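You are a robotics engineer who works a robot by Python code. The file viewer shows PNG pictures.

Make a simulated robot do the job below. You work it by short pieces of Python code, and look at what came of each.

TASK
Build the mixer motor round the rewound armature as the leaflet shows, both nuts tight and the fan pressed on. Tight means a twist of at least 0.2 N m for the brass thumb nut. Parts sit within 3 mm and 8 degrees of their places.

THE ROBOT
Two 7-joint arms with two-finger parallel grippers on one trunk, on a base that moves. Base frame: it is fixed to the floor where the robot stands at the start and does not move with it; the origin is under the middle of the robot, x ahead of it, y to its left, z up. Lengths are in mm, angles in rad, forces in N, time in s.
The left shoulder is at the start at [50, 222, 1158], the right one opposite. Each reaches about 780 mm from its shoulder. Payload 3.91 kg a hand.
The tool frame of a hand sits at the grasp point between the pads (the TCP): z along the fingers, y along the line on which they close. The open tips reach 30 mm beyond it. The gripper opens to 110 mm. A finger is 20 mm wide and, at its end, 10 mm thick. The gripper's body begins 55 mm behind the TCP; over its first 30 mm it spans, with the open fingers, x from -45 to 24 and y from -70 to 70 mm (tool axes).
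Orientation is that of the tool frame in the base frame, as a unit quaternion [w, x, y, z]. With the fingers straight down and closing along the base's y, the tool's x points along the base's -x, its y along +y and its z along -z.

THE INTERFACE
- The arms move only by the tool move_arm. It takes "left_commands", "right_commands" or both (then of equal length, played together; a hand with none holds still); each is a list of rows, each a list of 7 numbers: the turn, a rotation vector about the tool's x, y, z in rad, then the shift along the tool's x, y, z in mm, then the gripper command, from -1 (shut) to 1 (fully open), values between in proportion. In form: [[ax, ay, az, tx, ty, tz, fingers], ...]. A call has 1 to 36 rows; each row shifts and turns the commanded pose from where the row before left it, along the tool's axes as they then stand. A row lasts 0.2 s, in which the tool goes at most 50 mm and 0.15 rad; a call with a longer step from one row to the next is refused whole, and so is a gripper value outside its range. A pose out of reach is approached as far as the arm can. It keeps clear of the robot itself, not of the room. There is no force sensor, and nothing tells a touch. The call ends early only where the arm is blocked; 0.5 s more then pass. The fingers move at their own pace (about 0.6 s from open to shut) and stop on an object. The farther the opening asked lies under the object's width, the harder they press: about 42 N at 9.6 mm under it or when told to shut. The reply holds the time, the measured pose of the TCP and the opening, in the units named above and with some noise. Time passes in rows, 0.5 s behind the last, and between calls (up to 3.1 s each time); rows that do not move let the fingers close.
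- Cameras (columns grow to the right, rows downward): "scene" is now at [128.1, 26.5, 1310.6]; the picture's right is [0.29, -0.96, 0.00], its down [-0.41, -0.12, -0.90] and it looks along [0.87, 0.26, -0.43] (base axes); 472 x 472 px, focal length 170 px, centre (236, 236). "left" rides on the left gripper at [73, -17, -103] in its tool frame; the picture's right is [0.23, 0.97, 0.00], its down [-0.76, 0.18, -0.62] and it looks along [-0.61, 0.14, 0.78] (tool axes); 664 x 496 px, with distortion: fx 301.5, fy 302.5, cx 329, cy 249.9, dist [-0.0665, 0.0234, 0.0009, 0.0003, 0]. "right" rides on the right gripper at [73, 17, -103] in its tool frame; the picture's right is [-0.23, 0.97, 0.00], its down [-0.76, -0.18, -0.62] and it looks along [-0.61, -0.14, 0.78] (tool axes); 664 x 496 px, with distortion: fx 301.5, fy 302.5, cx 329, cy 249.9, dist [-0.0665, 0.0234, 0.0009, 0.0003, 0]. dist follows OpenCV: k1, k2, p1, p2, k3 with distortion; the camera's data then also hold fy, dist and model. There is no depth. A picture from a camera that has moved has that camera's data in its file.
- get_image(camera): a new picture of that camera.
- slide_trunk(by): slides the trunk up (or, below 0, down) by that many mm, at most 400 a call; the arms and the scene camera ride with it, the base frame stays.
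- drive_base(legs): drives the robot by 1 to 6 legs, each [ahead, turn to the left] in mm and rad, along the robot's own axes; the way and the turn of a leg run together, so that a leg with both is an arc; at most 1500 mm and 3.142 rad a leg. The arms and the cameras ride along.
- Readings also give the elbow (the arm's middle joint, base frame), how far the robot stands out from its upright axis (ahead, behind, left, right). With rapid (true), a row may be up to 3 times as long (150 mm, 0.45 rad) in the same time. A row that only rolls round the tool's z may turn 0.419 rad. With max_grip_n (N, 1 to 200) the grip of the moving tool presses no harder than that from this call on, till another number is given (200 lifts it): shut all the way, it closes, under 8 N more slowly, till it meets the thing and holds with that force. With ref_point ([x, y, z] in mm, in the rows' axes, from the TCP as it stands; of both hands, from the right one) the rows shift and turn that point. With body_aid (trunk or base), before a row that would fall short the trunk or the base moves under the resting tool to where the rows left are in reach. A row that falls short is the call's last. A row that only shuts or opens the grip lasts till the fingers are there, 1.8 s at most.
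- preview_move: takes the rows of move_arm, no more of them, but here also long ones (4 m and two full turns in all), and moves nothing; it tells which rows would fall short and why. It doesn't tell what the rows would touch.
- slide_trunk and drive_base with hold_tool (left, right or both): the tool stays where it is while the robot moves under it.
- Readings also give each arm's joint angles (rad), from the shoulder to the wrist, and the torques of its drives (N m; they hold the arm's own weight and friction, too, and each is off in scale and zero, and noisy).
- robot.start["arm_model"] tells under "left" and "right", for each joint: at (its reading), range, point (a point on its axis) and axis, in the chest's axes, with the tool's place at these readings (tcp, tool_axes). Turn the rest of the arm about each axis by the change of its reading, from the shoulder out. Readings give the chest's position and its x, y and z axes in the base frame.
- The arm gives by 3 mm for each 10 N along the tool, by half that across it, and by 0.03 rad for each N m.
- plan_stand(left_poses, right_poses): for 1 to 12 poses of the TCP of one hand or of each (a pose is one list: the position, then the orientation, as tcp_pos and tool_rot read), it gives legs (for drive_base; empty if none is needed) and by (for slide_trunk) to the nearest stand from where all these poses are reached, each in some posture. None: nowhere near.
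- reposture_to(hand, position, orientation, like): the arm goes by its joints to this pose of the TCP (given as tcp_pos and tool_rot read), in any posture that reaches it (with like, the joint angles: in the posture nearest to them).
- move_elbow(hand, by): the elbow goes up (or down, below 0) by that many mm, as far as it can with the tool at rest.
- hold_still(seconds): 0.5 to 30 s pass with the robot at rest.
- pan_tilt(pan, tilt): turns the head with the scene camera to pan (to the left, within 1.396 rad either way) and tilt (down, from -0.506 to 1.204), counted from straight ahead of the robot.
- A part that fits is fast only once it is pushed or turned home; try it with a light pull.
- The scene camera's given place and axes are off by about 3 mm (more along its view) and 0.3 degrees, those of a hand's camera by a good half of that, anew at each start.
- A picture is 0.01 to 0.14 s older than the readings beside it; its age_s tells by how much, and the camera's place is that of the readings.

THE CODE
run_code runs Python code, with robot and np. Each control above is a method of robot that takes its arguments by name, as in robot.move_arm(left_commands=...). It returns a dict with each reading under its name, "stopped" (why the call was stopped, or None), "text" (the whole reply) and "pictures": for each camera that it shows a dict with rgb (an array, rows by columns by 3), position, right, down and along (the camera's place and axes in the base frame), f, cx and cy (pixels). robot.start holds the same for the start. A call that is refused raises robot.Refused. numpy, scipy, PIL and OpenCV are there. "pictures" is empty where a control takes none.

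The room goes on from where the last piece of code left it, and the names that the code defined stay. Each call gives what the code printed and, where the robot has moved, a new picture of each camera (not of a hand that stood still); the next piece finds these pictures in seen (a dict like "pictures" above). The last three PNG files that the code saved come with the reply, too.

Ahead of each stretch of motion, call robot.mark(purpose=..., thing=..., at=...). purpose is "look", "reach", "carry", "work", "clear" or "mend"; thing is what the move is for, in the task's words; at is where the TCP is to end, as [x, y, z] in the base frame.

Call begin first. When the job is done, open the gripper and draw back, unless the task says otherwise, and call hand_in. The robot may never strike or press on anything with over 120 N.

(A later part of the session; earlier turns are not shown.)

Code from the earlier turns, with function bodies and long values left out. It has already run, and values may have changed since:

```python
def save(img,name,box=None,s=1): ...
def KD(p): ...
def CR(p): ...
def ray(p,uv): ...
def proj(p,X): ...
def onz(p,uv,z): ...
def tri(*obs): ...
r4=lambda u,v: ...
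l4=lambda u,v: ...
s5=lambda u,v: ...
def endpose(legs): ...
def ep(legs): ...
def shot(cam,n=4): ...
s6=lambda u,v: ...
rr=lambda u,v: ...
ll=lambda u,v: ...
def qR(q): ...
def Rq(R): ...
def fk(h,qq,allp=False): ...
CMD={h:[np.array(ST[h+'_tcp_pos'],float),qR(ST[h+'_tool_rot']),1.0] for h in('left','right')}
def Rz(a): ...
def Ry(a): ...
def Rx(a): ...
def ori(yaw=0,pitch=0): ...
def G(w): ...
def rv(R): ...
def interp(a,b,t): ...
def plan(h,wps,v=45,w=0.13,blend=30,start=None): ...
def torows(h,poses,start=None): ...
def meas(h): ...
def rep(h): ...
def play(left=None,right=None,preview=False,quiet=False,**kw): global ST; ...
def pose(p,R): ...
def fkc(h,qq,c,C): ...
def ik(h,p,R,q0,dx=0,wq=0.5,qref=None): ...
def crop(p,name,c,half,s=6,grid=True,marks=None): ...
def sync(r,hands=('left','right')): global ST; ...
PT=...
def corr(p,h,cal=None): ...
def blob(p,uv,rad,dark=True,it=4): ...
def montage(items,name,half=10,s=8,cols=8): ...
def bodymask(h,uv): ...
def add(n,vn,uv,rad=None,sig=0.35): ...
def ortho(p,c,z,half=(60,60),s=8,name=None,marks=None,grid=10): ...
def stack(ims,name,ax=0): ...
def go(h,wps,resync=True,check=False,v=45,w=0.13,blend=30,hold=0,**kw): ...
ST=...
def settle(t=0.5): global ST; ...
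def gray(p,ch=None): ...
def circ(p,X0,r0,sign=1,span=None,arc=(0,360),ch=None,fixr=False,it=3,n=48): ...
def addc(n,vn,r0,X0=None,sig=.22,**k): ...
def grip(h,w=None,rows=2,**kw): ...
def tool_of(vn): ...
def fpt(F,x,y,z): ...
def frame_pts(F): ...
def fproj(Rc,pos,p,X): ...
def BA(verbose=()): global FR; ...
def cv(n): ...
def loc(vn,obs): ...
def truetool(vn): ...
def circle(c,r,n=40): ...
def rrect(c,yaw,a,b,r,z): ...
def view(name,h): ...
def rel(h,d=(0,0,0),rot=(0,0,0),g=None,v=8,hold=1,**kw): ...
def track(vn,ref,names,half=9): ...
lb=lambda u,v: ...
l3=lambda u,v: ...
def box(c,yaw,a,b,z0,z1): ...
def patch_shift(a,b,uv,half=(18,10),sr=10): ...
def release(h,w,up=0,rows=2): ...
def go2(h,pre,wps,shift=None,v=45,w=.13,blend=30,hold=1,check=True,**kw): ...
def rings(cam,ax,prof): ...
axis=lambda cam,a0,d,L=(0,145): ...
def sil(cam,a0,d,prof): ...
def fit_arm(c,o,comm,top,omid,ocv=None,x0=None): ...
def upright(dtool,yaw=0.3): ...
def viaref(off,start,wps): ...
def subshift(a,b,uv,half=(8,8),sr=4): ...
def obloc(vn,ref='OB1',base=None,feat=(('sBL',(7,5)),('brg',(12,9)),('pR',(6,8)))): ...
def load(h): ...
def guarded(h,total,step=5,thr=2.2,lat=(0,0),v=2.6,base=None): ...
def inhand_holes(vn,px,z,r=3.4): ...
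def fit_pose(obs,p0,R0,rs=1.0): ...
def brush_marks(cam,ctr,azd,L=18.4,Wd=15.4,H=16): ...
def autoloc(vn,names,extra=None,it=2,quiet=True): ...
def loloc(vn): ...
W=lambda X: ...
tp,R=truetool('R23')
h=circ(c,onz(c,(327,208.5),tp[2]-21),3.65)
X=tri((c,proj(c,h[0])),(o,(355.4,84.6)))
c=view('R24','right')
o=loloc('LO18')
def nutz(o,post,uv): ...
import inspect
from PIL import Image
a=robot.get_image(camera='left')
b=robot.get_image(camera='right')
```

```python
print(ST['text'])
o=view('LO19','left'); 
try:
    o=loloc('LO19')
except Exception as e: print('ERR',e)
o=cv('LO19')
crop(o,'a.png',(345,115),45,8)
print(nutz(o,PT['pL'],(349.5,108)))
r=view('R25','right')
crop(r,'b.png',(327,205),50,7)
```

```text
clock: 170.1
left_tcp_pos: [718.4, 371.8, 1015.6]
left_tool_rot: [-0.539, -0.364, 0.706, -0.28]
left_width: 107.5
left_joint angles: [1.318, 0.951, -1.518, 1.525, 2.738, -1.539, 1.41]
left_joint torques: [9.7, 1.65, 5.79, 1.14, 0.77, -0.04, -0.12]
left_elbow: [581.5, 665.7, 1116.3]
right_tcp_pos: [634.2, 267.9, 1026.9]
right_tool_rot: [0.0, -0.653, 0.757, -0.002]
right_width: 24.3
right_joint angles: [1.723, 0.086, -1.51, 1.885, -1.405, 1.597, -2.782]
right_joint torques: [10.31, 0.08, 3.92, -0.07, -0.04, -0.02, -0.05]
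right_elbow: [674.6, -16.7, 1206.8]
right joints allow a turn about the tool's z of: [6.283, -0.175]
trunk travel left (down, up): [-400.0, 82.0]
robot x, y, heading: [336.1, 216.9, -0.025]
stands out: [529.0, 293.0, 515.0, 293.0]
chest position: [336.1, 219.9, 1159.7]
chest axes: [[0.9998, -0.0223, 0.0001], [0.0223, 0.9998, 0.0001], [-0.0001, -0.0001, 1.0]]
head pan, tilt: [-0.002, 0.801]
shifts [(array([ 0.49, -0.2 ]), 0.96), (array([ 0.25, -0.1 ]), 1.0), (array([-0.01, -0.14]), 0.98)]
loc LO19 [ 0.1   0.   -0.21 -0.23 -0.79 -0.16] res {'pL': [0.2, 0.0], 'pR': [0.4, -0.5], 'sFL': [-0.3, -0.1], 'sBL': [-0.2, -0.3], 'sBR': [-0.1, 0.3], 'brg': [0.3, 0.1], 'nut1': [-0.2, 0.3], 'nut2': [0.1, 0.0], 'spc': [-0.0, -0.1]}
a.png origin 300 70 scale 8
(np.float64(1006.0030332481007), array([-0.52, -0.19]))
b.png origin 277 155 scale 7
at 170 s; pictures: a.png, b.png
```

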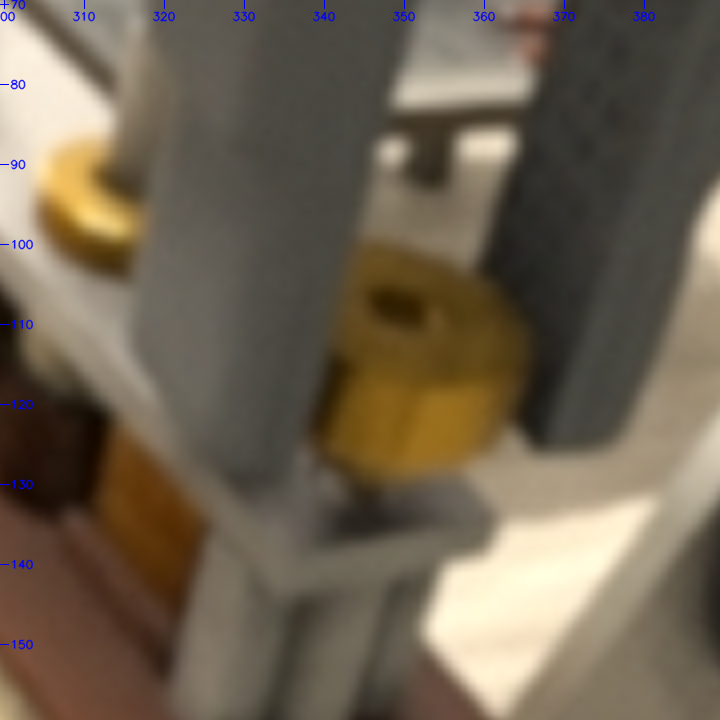

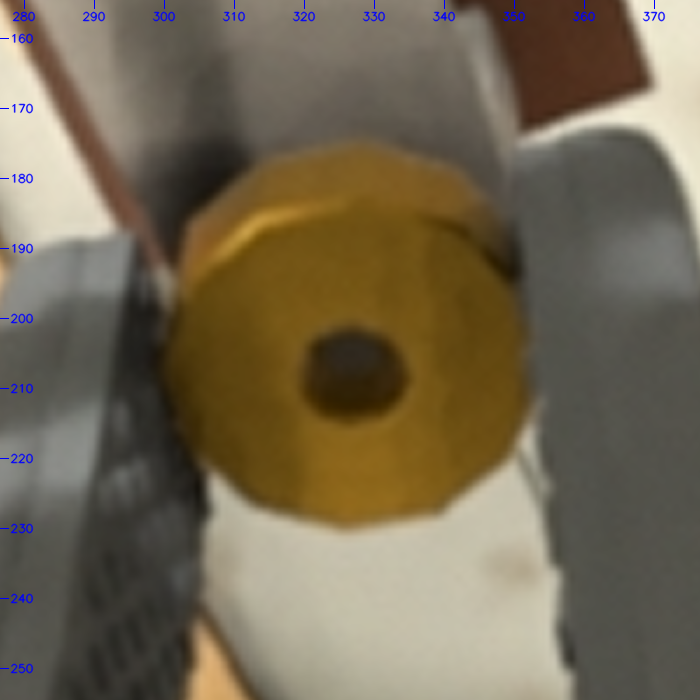

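```python
def rollposes(h,deg,g=None,start=None,step=22.5):
    p,R,g0=start if start is not None else CMD[h]
    n=int(np.ceil(abs(deg)/step-1e-9))
    return [[p.copy(),R@Rz(np.radians(deg*(i+1)/n)),g0 if g is None else g] for i in range(n)]
def st(h='right'):
    print('t',ST['clock'],'tcp',ST[h+'_tcp_pos'],'w',ST[h+'_width'],'q7',ST[h+'_joint angles'][6],'tq',ST[h+'_joint torques'],'load %.2f'%load(h),'stop',ST['stopped'])
print(torows('right',rollposes('right',180))[:2])
robot.mark(purpose='work',thing='brass thumb nut on the left post',at=[634.4,268.0,1025.5])
play(right=rollposes('right',180))
st()
o=view('LO20','left'); o=loloc('LO20'); o=cv('LO20')
crop(o,'a.png',(345,115),45,8)
r=view('R26','right')
crop(r,'b.png',(327,205),50,7)
```

```text
[[0.0, 0.0, 0.392699081698724, 0.0, 0.0, 0.0, -1.0], [0.0, 0.0, 0.39269908169872436, 0.0, 0.0, 0.0, -1.0]]
right tcp [ 634.8  269.6 1026.5] err [0.39 1.38 2.3 ] rot err deg [-0.01 -0.16 -0.35] w 23.6 q [ 1.96  0.08 -1.71  1.89 -1.23  1.36  0.3 ] tq [10.3   1.71  4.44 -1.24  0.16  0.22  0.07] elbow [655.0, -13.6, 1270.6]
t 172.4 tcp [634.8, 269.6, 1026.5] w 23.6 q7 0.297 tq [10.3, 1.71, 4.44, -1.24, 0.16, 0.22, 0.07] load 14.74 stop None
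shifts [(array([ 0.45, -0.28]), 0.96), (array([ 0.27, -0.19]), 0.99), (array([ 0.07, -0.17]), 0.99)]
loc LO20 [ 0.07  0.01 -0.11 -0.36 -0.59 -0.3 ] res {'pL': [0.2, 0.0], 'pR': [0.4, -0.4], 'sFL': [-0.3, -0.1], 'sBL': [-0.2, -0.3], 'sBR': [-0.1, 0.3], 'brg': [0.3, 0.1], 'nut1': [-0.2, 0.3], 'nut2': [0.2, 0.0], 'spc': [-0.0, -0.1]}
a.png origin 300 70 scale 8
b.png origin 277 155 scale 7
at 172 s; pictures: scene, right, a.png, b.png
```

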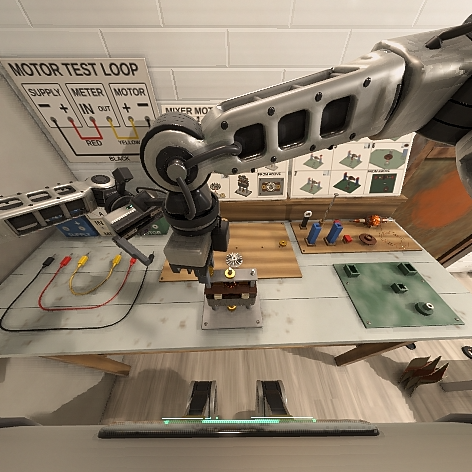

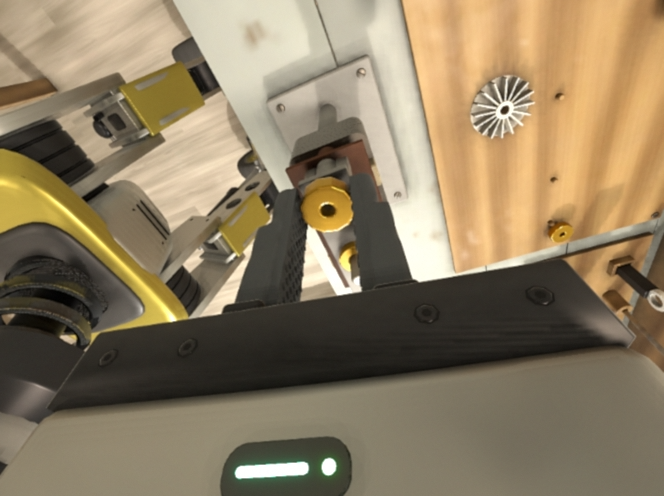

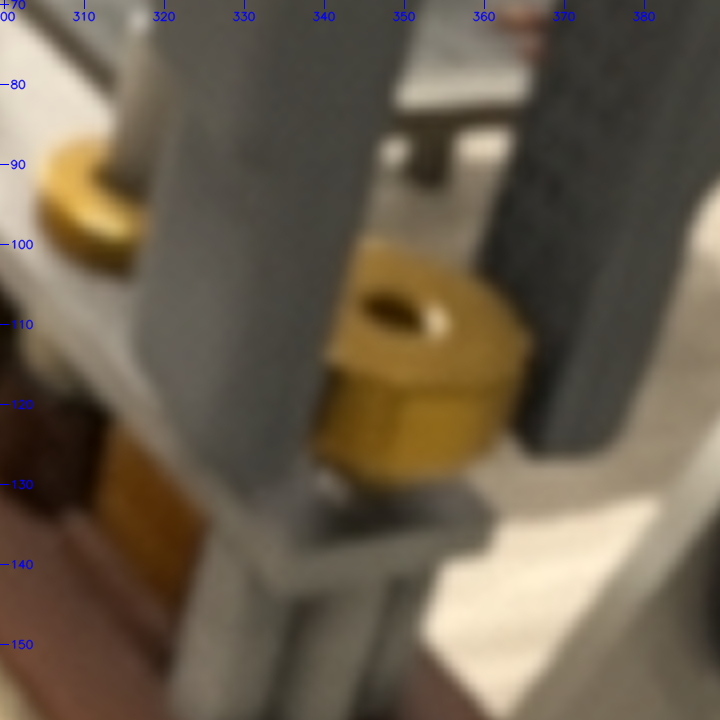

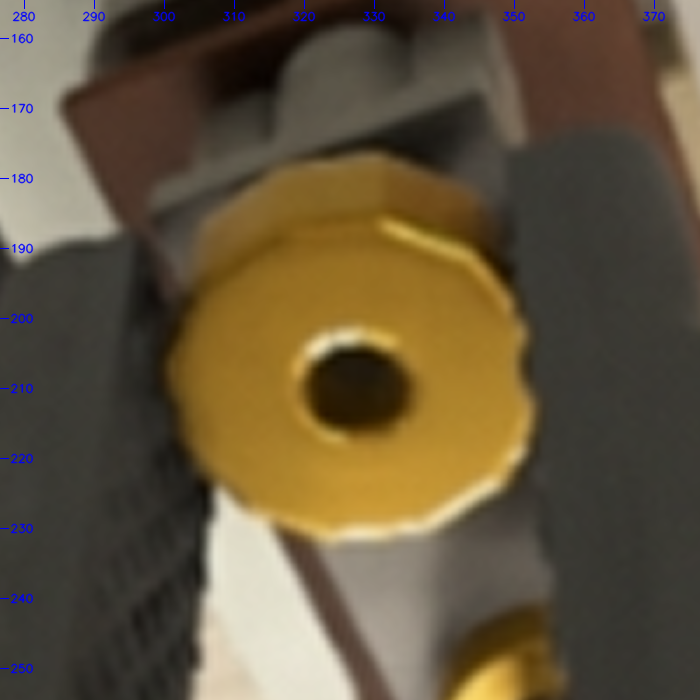

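```python
P=rollposes('right',150)
play(right=P)
st()
r=view('R27','right'); crop(r,'b.png',(327,205),50,7)
P=[[CMD['right'][0].copy(),CMD['right'][1].copy(),G(34)]]
P+=rollposes('right',-330,start=P[-1],step=23.6)
play(right=P)
st()
o=view('LO21','left'); o=loloc('LO21'); o=cv('LO21')
crop(o,'a.png',(345,115),45,8)
r=view('R28','right')
crop(r,'c.png',(327,205),50,7)
```

```text
right tcp [ 634.   268.1 1024.2] err [-0.41 -0.12  0.  ] rot err deg [-0.32 -0.06 -0.56] w 23.6 q [ 2.32 -0.03 -2.01  1.89 -0.87  1.02  2.71] tq [10.13  3.07  3.42 -2.25  0.24 -0.34  0.06] elbow [605.5, 17.1, 1355.7]
t 174.2 tcp [634.0, 268.1, 1024.2] w 23.6 q7 2.709 tq [10.13, 3.07, 3.42, -2.25, 0.24, -0.34, 0.06] load 13.55 stop None
b.png origin 277 155 scale 7
right tcp [ 634.8  268.6 1025.5] err [0.39 0.38 1.3 ] rot err deg [ 0.18  0.31 -0.03] w 33.8 q [ 1.7   0.09 -1.49  1.89 -1.42  1.61 -2.79] tq [11.33  0.34  4.83  0.04  0.07  0.29 -0.05] elbow [675.6, -18.0, 1201.7]
t 177.9 tcp [634.8, 268.6, 1025.5] w 33.8 q7 -2.787 tq [11.33, 0.34, 4.83, 0.04, 0.07, 0.29, -0.05] load 16.16 stop None
shifts [(array([ 0.49, -0.25]), 0.97), (array([ 0.27, -0.19]), 0.99), (array([ 0.  , -0.19]), 0.97)]
loc LO21 [ 0.16 -0.01 -0.26 -0.27 -0.74 -0.23] res {'pL': [0.2, -0.0], 'pR': [0.4, -0.5], 'sFL': [-0.3, -0.1], 'sBL': [-0.2, -0.3], 'sBR': [-0.1, 0.4], 'brg': [0.3, 0.1], 'nut1': [-0.2, 0.3], 'nut2': [0.1, 0.0], 'spc': [-0.0, -0.1]}
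a.png origin 300 70 scale 8
c.png origin 277 155 scale 7
at 178 s; pictures: scene, right, b.png, a.png, c.png
```

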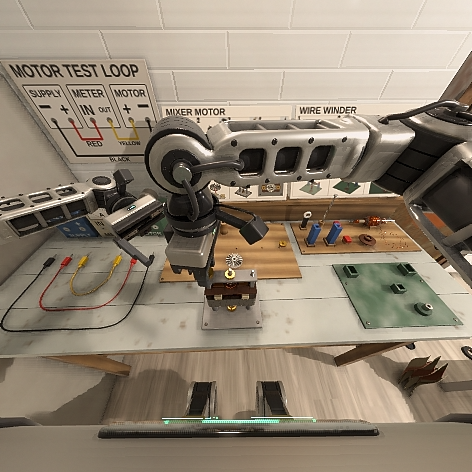

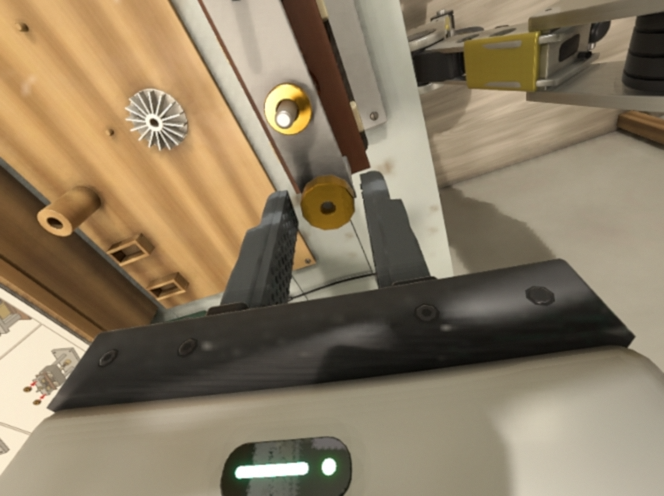

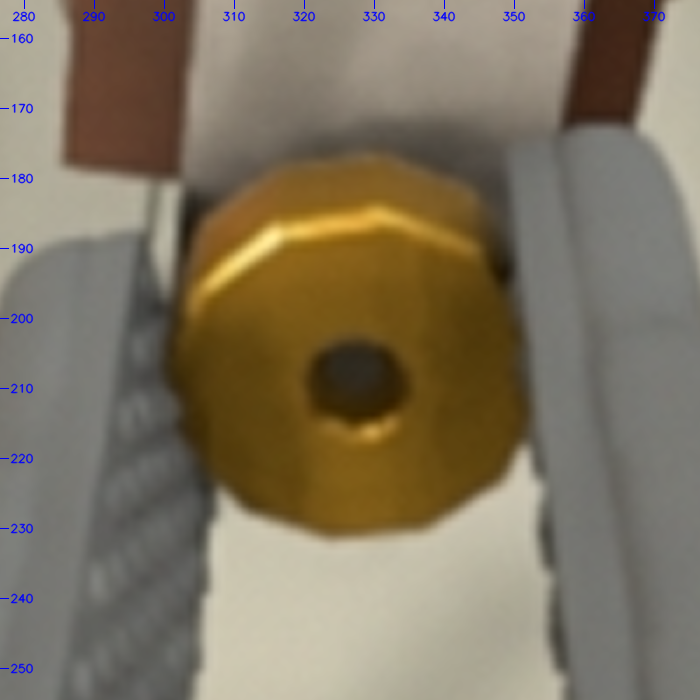

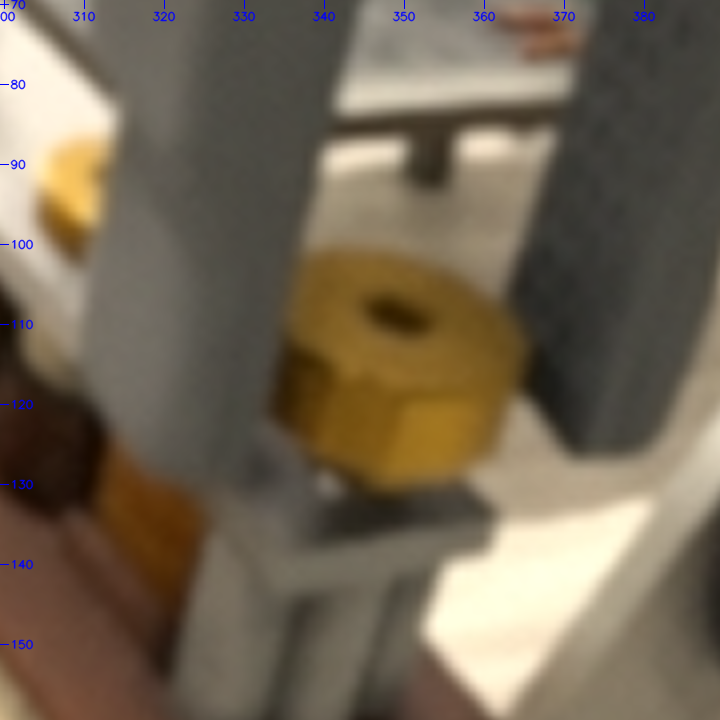

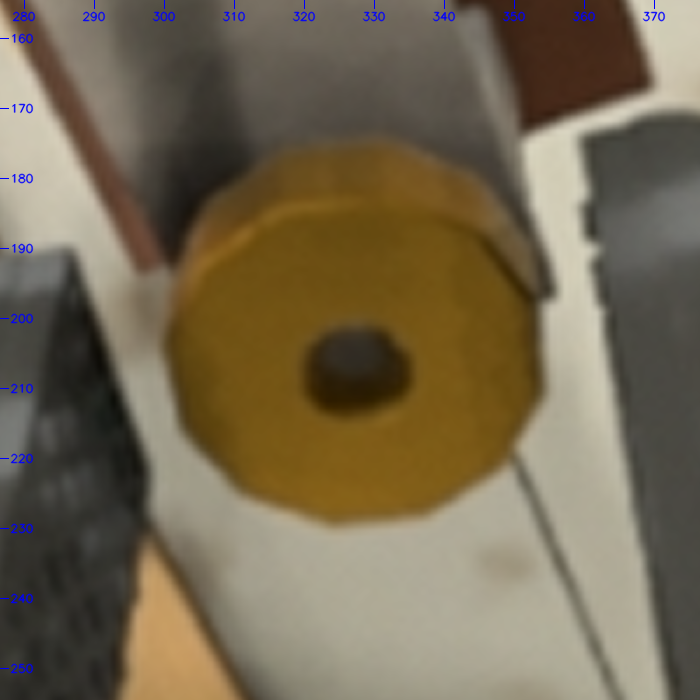

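```python
print(nutz(cv('LO19'),PT['pL'],(349.3,107.8)), nutz(cv('LO21'),PT['pL'],(349.0,109.0)))
def stroke(h,dz,deg=330,back=True,wopen=33):
    p,R,g=CMD[h]
    P=[]
    if dz: P.append([p+np.array([0,0,-dz]),R.copy(),g])
    q=P[-1][0] if P else p
    P.append([q.copy(),R.copy(),-1.0])
    P+=rollposes(h,deg,start=P[-1],step=23.6)
    if back:
        P.append([q.copy(),P[-1][1].copy(),G(wopen)])
        P+=rollposes(h,-deg,start=P[-1],step=23.6)
    return P
P=stroke('right',2.0,back=False)
play(right=P); st()
r=view('R29','right'); crop(r,'b.png',(327,205),50,7)
P=[[CMD['right'][0].copy(),CMD['right'][1].copy(),G(34)]]
P+=rollposes('right',-330,start=P[-1],step=23.6)
play(right=P); st()
o=view('LO22','left'); o=loloc('LO22'); o=cv('LO22')
crop(o,'a.png',(345,115),45,8)
r=view('R30','right')
crop(r,'c.png',(327,205),50,7)
```

```text
(np.float64(1006.1030332481007), array([-0.28, -0.11])) (np.float64(1005.1030332481007), array([-0.31, -0.13]))
right tcp [ 634.7  268.7 1021.7] err [ 0.29  0.48 -0.5 ] rot err deg [ 0.19 -0.13 -0.24] w 23.6 q [ 2.29 -0.01 -1.98  1.89 -0.92  1.04  2.73] tq [10.27  4.54  3.96 -2.42  0.    0.21 -0.07] elbow [609.9, 12.3, 1343.1]
t 182.3 tcp [634.7, 268.7, 1021.7] w 23.6 q7 2.735 tq [10.27, 4.54, 3.96, -2.42, 0.0, 0.21, -0.07] load 14.23 stop None
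b.png origin 277 155 scale 7
right tcp [ 634.2  268.  1023.5] err [-0.21 -0.22  1.3 ] rot err deg [ 0.01  0.16 -0.28] w 33.6 q [ 1.7   0.09 -1.5   1.89 -1.42  1.61 -2.78] tq [11.65  0.17  4.77  0.22  0.1   0.12 -0.04] elbow [675.6, -16.7, 1201.4]
t 186.1 tcp [634.2, 268.0, 1023.5] w 33.6 q7 -2.784 tq [11.65, 0.17, 4.77, 0.22, 0.1, 0.12, -0.04] load 16.42 stop None
shifts [(array([ 0.4 , -0.33]), 0.96), (array([ 0.26, -0.24]), 0.99), (array([ 0.07, -0.25]), 0.99)]
loc LO22 [ 0.14 -0.06 -0.3  -0.22 -0.74 -0.12] res {'pL': [0.2, -0.0], 'pR': [0.4, -0.5], 'sFL': [-0.3, -0.1], 'sBL': [-0.2, -0.3], 'sBR': [-0.1, 0.4], 'brg': [0.3, 0.1], 'nut1': [-0.2, 0.3], 'nut2': [0.1, 0.0], 'spc': [-0.0, -0.1]}
a.png origin 300 70 scale 8
c.png origin 277 155 scale 7
at 186 s; pictures: scene, b.png, a.png, c.png
```

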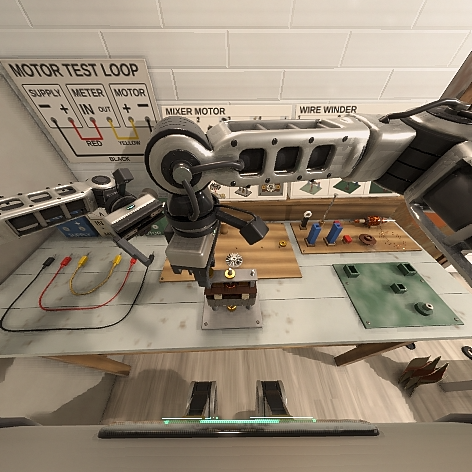

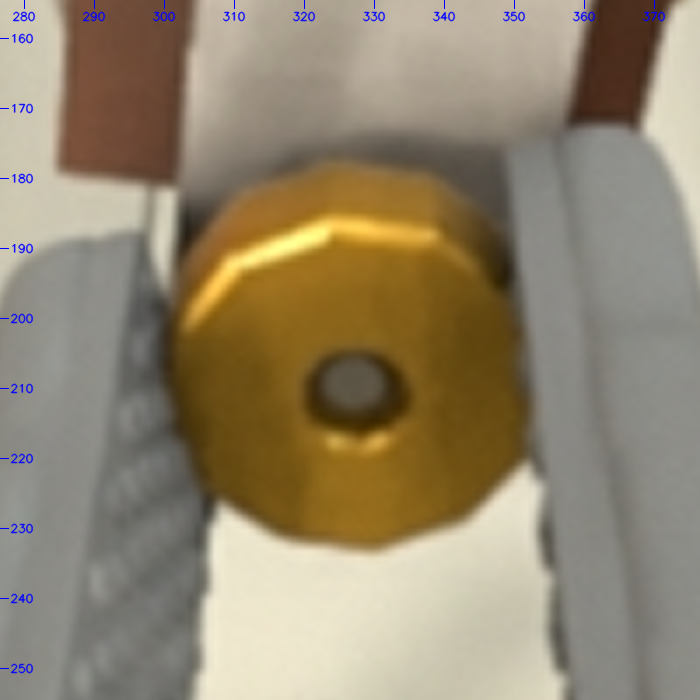

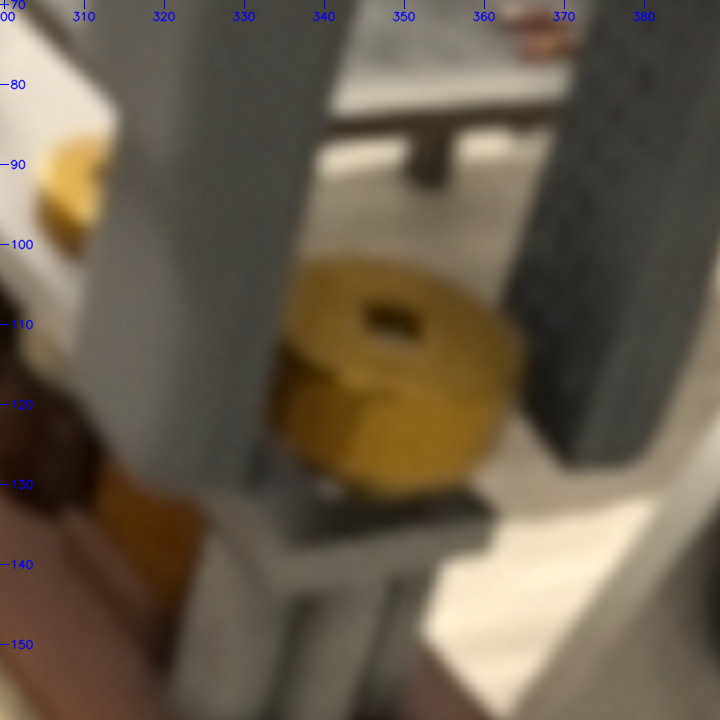

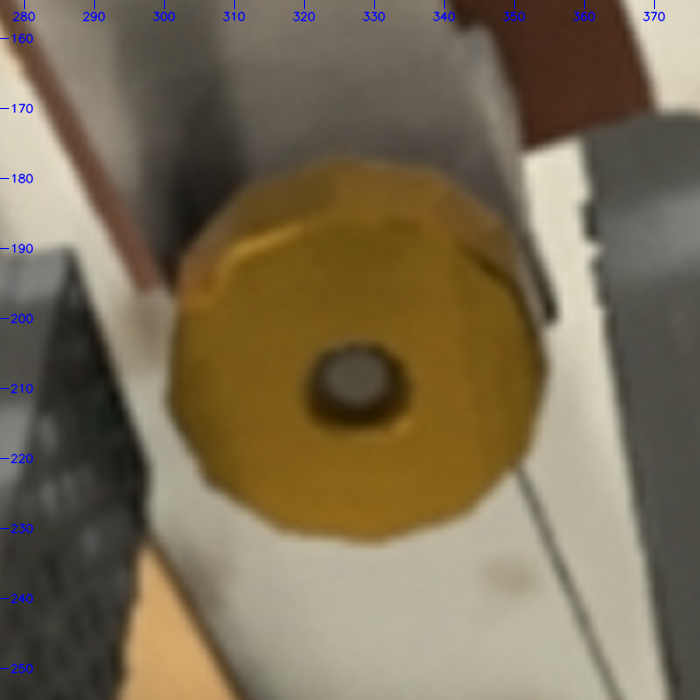

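```python
print(nutz(cv('LO22'),PT['pL'],(348.6,110.0)))
def dostroke(dz,deg=330,vn=None,back=True):
    P=stroke('right',dz,deg,back=False)
    play(right=P,quiet=True); st()
    r=view(vn+'a','right'); crop(r,'b.png',(327,205),50,7)
    tq=[ST['right_joint torques'][6]]
    return tq
def windback(deg=330,vn=None):
    P=[[CMD['right'][0].copy(),CMD['right'][1].copy(),G(34)]]
    P+=rollposes('right',-deg,start=P[-1],step=23.6)
    play(right=P,quiet=True); st()
def obs(vn,uv=(345,115)):
    o=view(vn,'left')
    import io,contextlib
    with contextlib.redirect_stdout(io.StringIO()):
        loloc(vn)
    o=cv(vn); crop(o,'a.png',uv,45,8); return o
dostroke(0.8,vn='R31')
if abs(ST['right_joint torques'][6])<0.2:
    windback()
o=obs('LO23')
r=view('R32','right'); crop(r,'c.png',(327,205),50,7)
```

```text
(np.float64(1004.2030332481007), array([-0.24, -0.09]))
t 190.5 tcp [633.8, 268.8, 1020.9] w 23.6 q7 2.758 tq [10.48, 4.15, 4.01, -2.04, 0.03, 0.34, -0.07] load 14.49 stop None
b.png origin 277 155 scale 7
t 194.1 tcp [633.9, 268.4, 1023.4] w 33.9 q7 -2.782 tq [11.74, 0.13, 4.69, 0.22, -0.06, 0.16, -0.03] load 16.43 stop None
a.png origin 300 70 scale 8
c.png origin 277 155 scale 7
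at 194 s; pictures: scene, b.png, a.png, c.png
```

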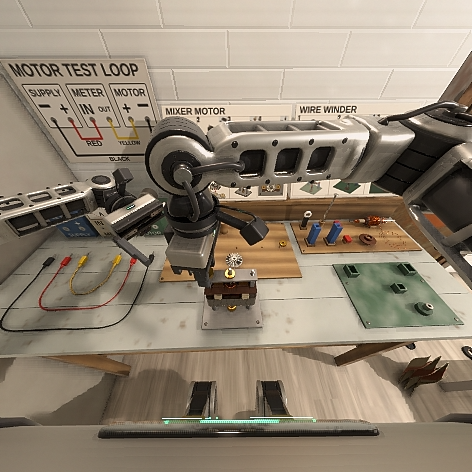

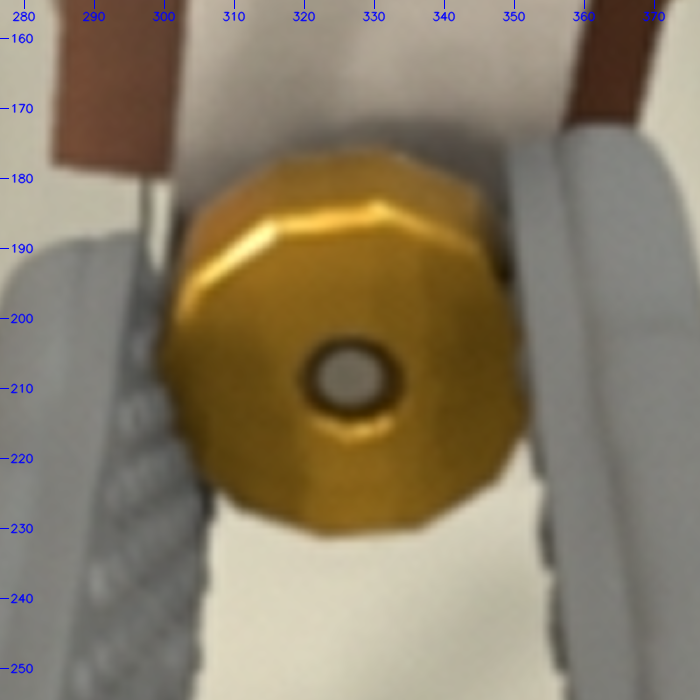

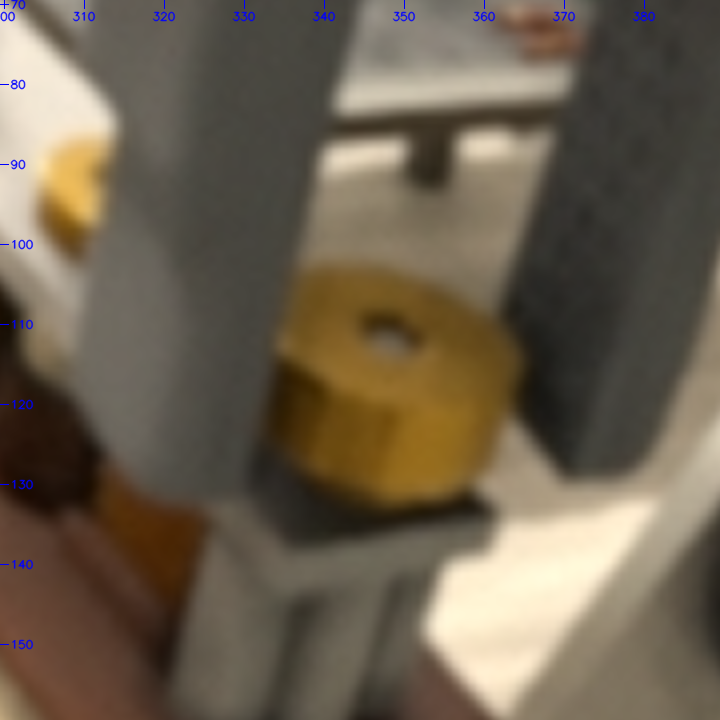

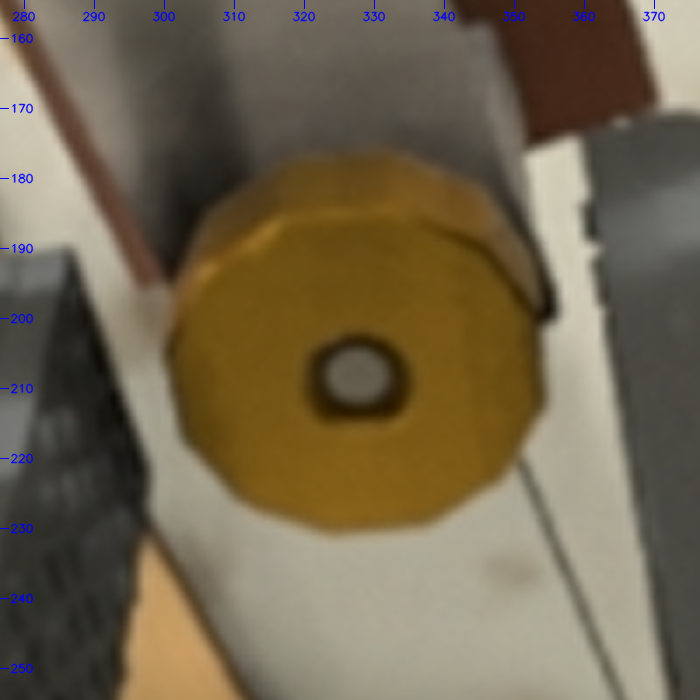

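```python
print(nutz(cv('LO23'),PT['pL'],(348.3,111.2)))
def roterr(h='right'):
    p,R=meas(h)[:2]
    return np.degrees(rv(R.T@CMD[h][1]))
def segstroke(dz,segs,thr=0.17):
    done=0
    for i,d in enumerate(segs):
        P=stroke('right',dz,d,back=False) if i==0 else rollposes('right',d,step=23.6)
        play(right=P,quiet=True); done+=d
        st(); print('  turned',done,'rot lag',roterr().round(2))
        if abs(ST['right_joint torques'][6])>thr: return done,True
    return done,False
done,hit=segstroke(0.9,[165,165])
r=view('R33','right'); crop(r,'b.png',(327,205),50,7)
if not hit: windback()
o=obs('LO24')
r=view('R34','right'); crop(r,'c.png',(327,205),50,7)
```

```text
(np.float64(1003.2030332481007), array([-0.27, -0.03]))
t 197.0 tcp [633.2, 269.1, 1021.4] w 23.5 q7 0.058 tq [11.67, -0.03, 5.82, -0.53, 0.49, -0.5, 0.04] load 17.49 stop None
  turned 165 rot lag [-0.18  0.31 -0.51]
t 198.9 tcp [632.9, 268.6, 1021.7] w 23.5 q7 2.763 tq [10.12, 4.18, 3.49, -1.29, 0.01, -0.08, 0.02] load 13.61 stop None
  turned 330 rot lag [ 0.25 -0.03 -0.4 ]
b.png origin 277 155 scale 7
t 202.7 tcp [634.8, 269.7, 1022.2] w 33.5 q7 -2.787 tq [11.46, 0.4, 4.4, -0.08, 0.17, 0.25, 0.01] load 15.86 stop None
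a.png origin 300 70 scale 8
c.png origin 277 155 scale 7
at 203 s; pictures: scene, b.png, a.png, c.png
```

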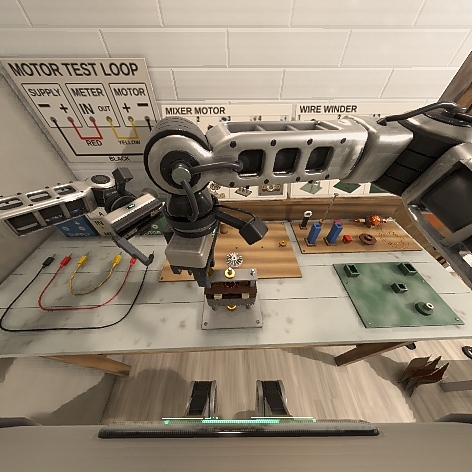

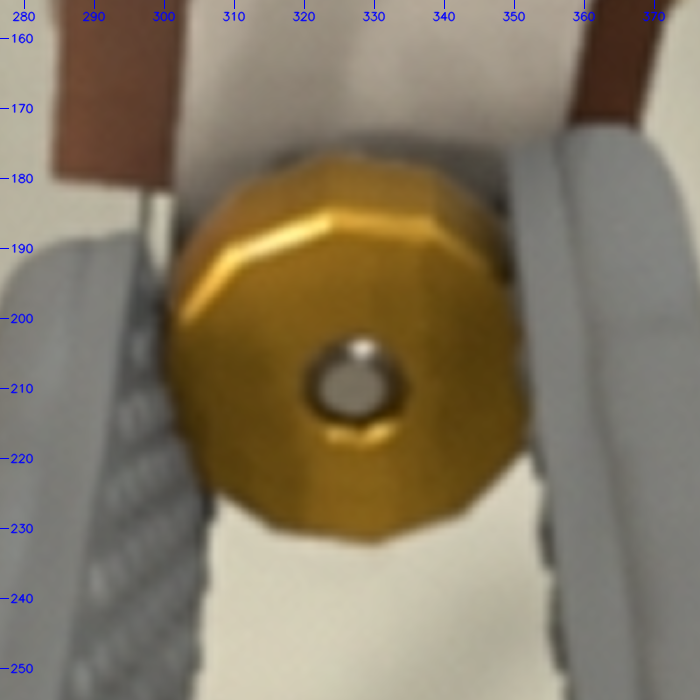

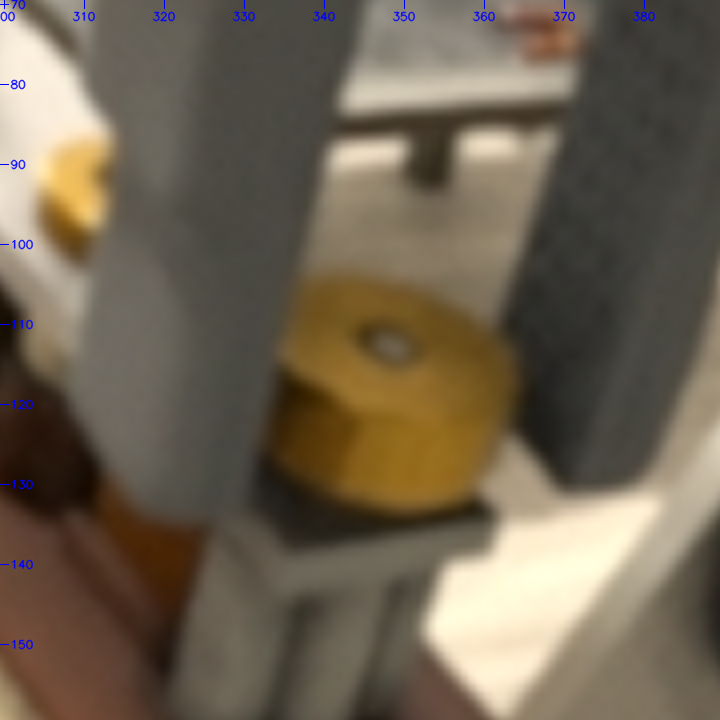

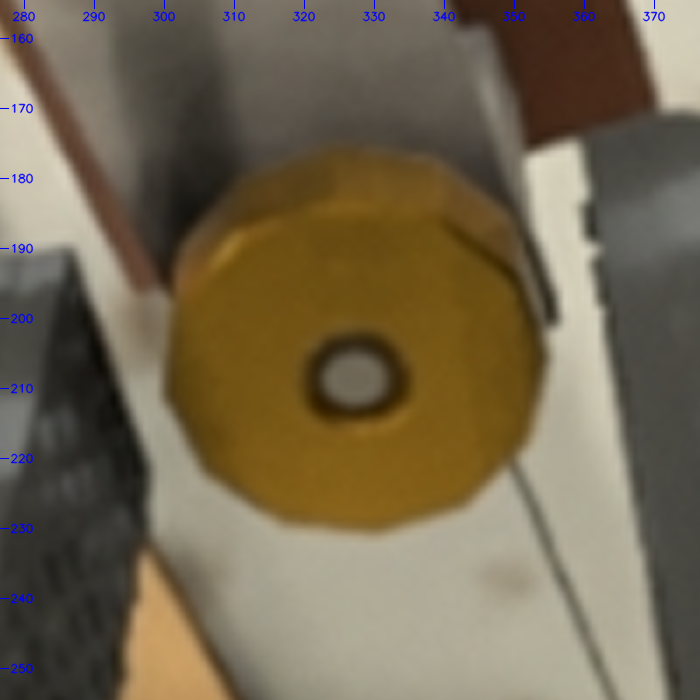

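```python
print(nutz(cv('LO24'),PT['pL'],(348.0,112.5)))
done,hit=segstroke(0.6,[110,110,110])
r=view('R35','right'); crop(r,'b.png',(327,205),50,7)
o=obs('LO25')
```

```text
(np.float64(1002.3030332481007), array([-0.27, -0.1 ]))
t 205.3 tcp [635.0, 267.8, 1020.6] w 23.7 q7 -0.88 tq [11.28, 0.23, 5.38, -0.29, -0.03, -0.32, -0.09] load 16.66 stop None
  turned 110 rot lag [-0.33  0.08 -0.49]
t 206.7 tcp [633.8, 268.2, 1020.3] w 23.7 q7 0.99 tq [11.13, 1.04, 4.66, -1.17, 0.13, -0.4, 0.16] load 15.79 stop None
  turned 220 rot lag [ 0.07  0.15 -0.16]
t 208.3 tcp [634.9, 268.3, 1020.5] w 25.0 q7 2.786 tq [10.58, 3.5, 3.35, -2.4, -0.33, 0.25, 0.08] load 13.93 stop None
  turned 330 rot lag [ 0.    0.   -0.24]
b.png origin 277 155 scale 7
a.png origin 300 70 scale 8
at 208 s; pictures: scene, right, b.png, a.png
```

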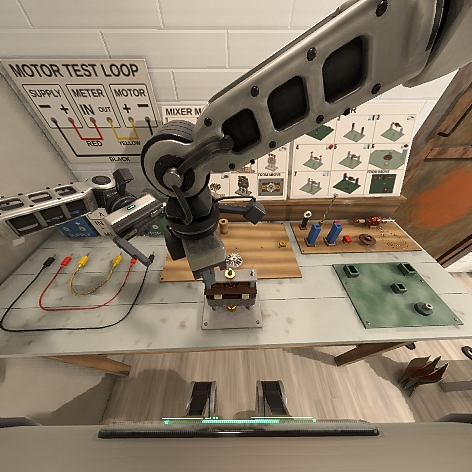

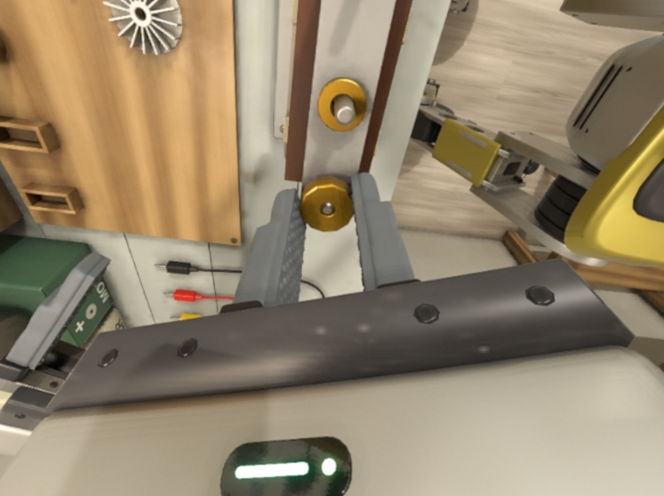

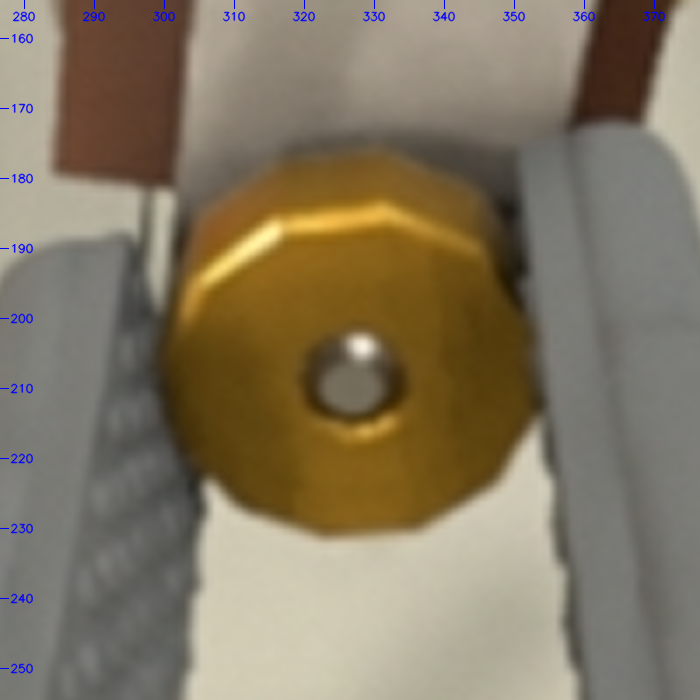

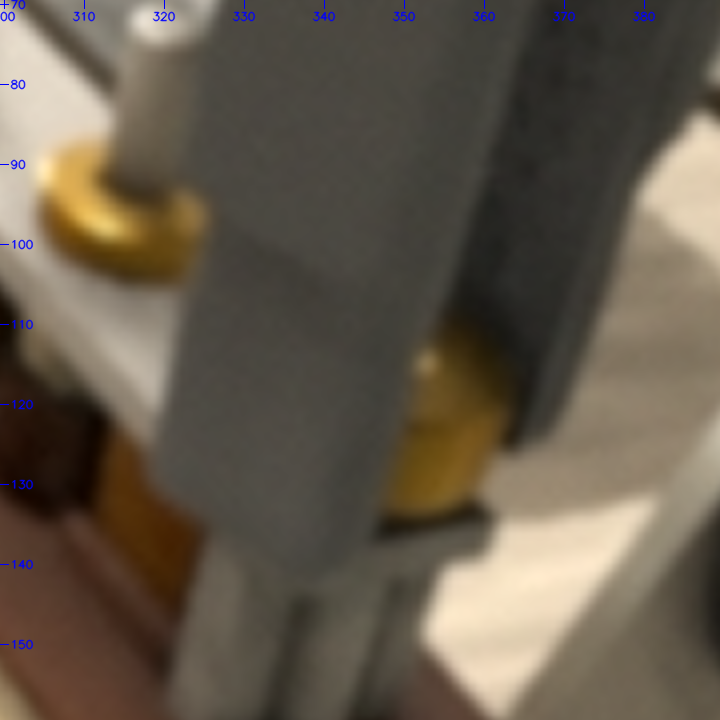

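```python
windback(247.5)
o=obs('LO26')
r=view('R36','right'); crop(r,'b.png',(327,205),50,7)
print(np.degrees(np.arctan2(-CMD['right'][1][1,0],-CMD['right'][1][0,0])))
```

```text
t 211.4 tcp [634.8, 269.6, 1020.6] w 34.0 q7 -1.358 tq [10.92, 0.18, 4.45, -0.08, 0.09, 0.21, 0.06] load 15.37 stop None
a.png origin 300 70 scale 8
b.png origin 277 155 scale 7
-0.4999999999999875
at 211 s; pictures: scene, right, a.png, b.png
```

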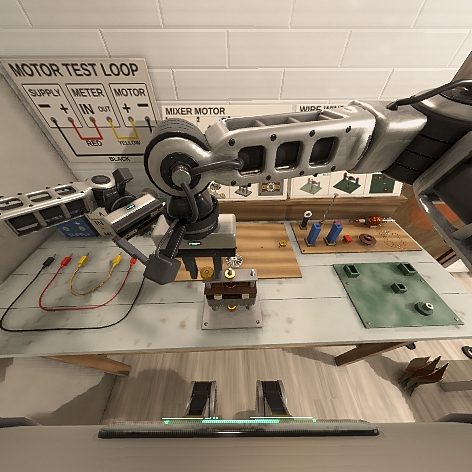

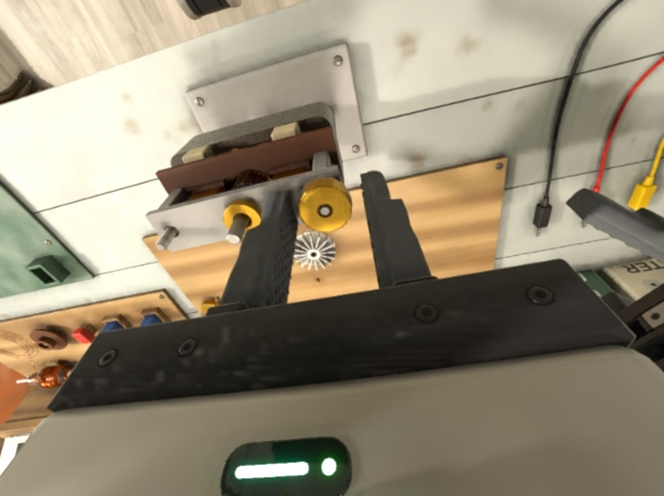

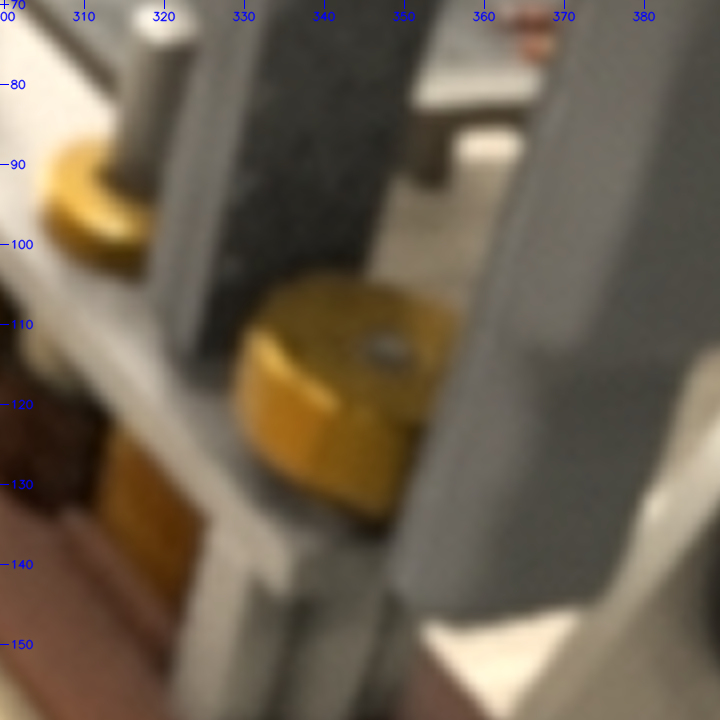

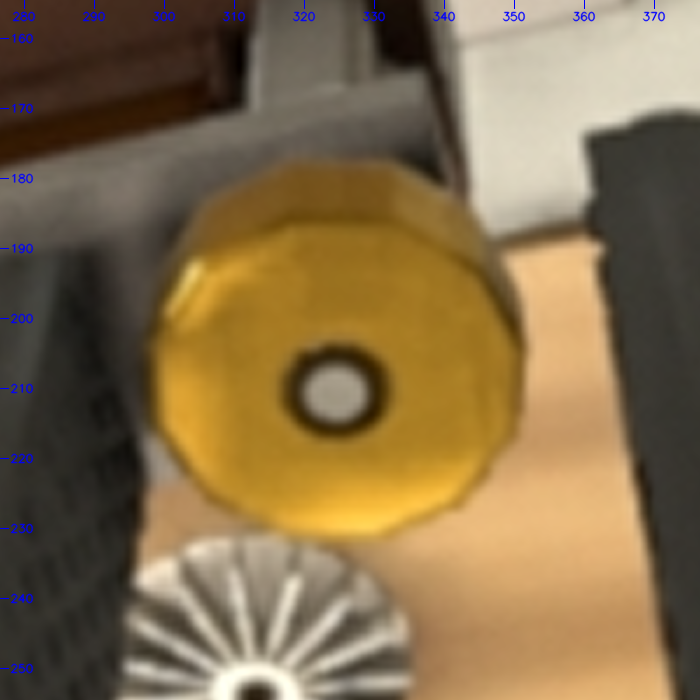

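```python
print(nutz(cv('LO26'),PT['pL'],(347.8,113.2)))
p,R,g=CMD['right']
q=p+np.array([0.3,-1.2,0])
play(right=[[q,R.copy(),g],[q,R.copy(),-1.0]],quiet=True,max_grip_n=30); st(); print(roterr().round(2))
r=view('R37','right'); crop(r,'b.png',(327,205),50,7)
tot=0
for i in range(4):
    play(right=rollposes('right',5,step=2.5),quiet=True); tot+=5
    st(); print('  turned',tot,roterr().round(2))
    if ST['right_joint torques'][6]>0.35: break
r=view('R38','right'); crop(r,'c.png',(327,205),50,7)
```

```text
(np.float64(1001.6030332481007), array([-0.36, -0.05]))
t 212.1 tcp [633.5, 269.4, 1019.6] w 24.4 q7 -1.354 tq [11.28, 0.71, 4.28, -0.25, 0.14, 0.45, 0.02] load 15.56 stop None
[ 0.23 -0.   -0.07]
b.png origin 277 155 scale 7
t 212.9 tcp [633.0, 269.5, 1019.6] w 23.2 q7 -1.269 tq [11.27, 2.05, 4.33, 0.66, 0.22, 0.66, 0.07] load 15.60 stop None
  turned 5 [ 0.  0. -0.]
t 213.6 tcp [633.1, 269.5, 1019.6] w 23.4 q7 -1.196 tq [11.64, 2.56, 4.27, -0.09, 0.15, 0.65, 0.25] load 15.91 stop None
  turned 10 [ 0.21 -0.25  0.74]
t 214.2 tcp [633.2, 269.5, 1019.6] w 23.3 q7 -1.108 tq [11.85, 2.0, 3.98, -0.35, 0.06, 0.7, 0.25] load 15.83 stop None
  turned 15 [-0.03 -0.23  0.68]
t 214.8 tcp [633.2, 269.5, 1019.5] w 23.3 q7 -1.025 tq [11.18, 2.88, 4.47, -1.06, 0.05, 0.69, 0.33] load 15.65 stop None
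  turned 20 [ 0.09 -0.13  0.58]
c.png origin 277 155 scale 7
at 215 s; pictures: scene, right, b.png, c.png
```

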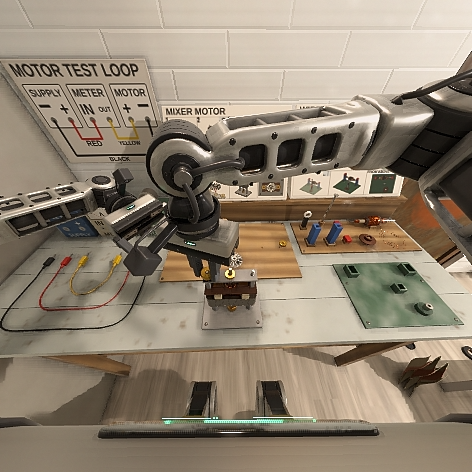

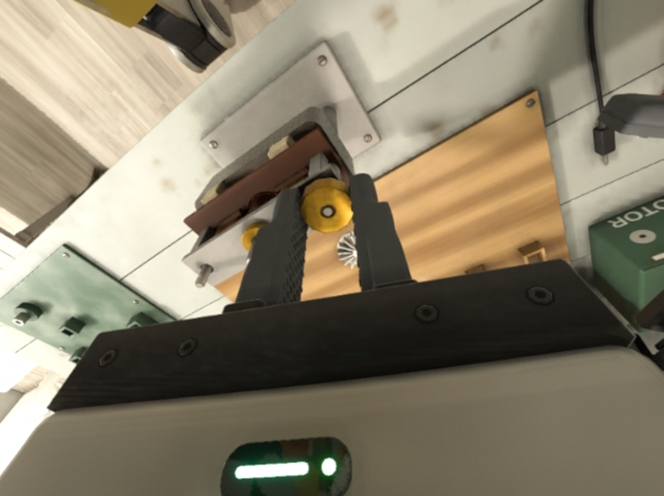

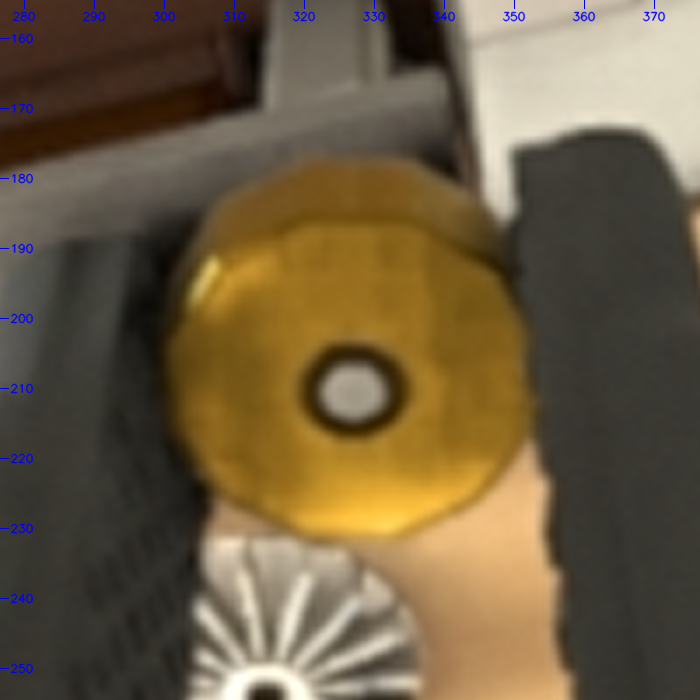

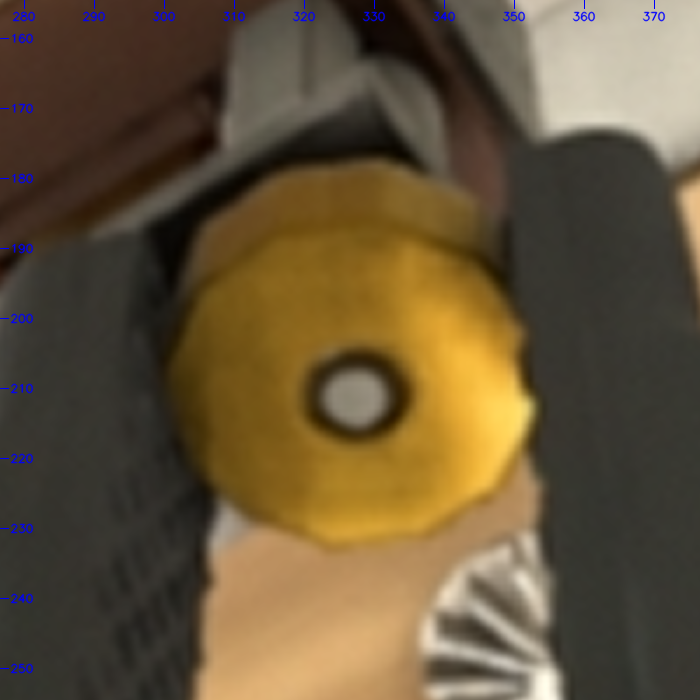

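```python
for i in range(3):
    play(right=rollposes('right',6,step=3),quiet=True); tot+=6
    st(); print('  turned',tot,roterr().round(2))
    if ST['right_joint torques'][6]>0.38 or ST['right_width']>24.2: break
r=view('R39','right'); crop(r,'c.png',(327,205),50,7)
```

```text
t 215.5 tcp [633.3, 269.5, 1019.5] w 23.3 q7 -0.923 tq [11.85, 2.26, 4.11, -0.68, 0.03, 0.68, 0.24] load 15.96 stop None
  turned 26 [ 0.28 -0.3   0.73]
t 216.2 tcp [633.3, 269.6, 1019.5] w 23.4 q7 -0.813 tq [11.22, 3.1, 4.36, -0.82, -0.04, 0.71, 0.35] load 15.58 stop None
  turned 32 [-0.03 -0.11  0.34]
t 216.9 tcp [633.3, 269.6, 1019.5] w 23.4 q7 -0.716 tq [11.85, 2.79, 3.68, -0.49, -0.02, 0.64, 0.35] load 15.53 stop None
  turned 38 [ 0.14 -0.29  0.58]
c.png origin 277 155 scale 7
at 217 s; pictures: scene, right, c.png
```

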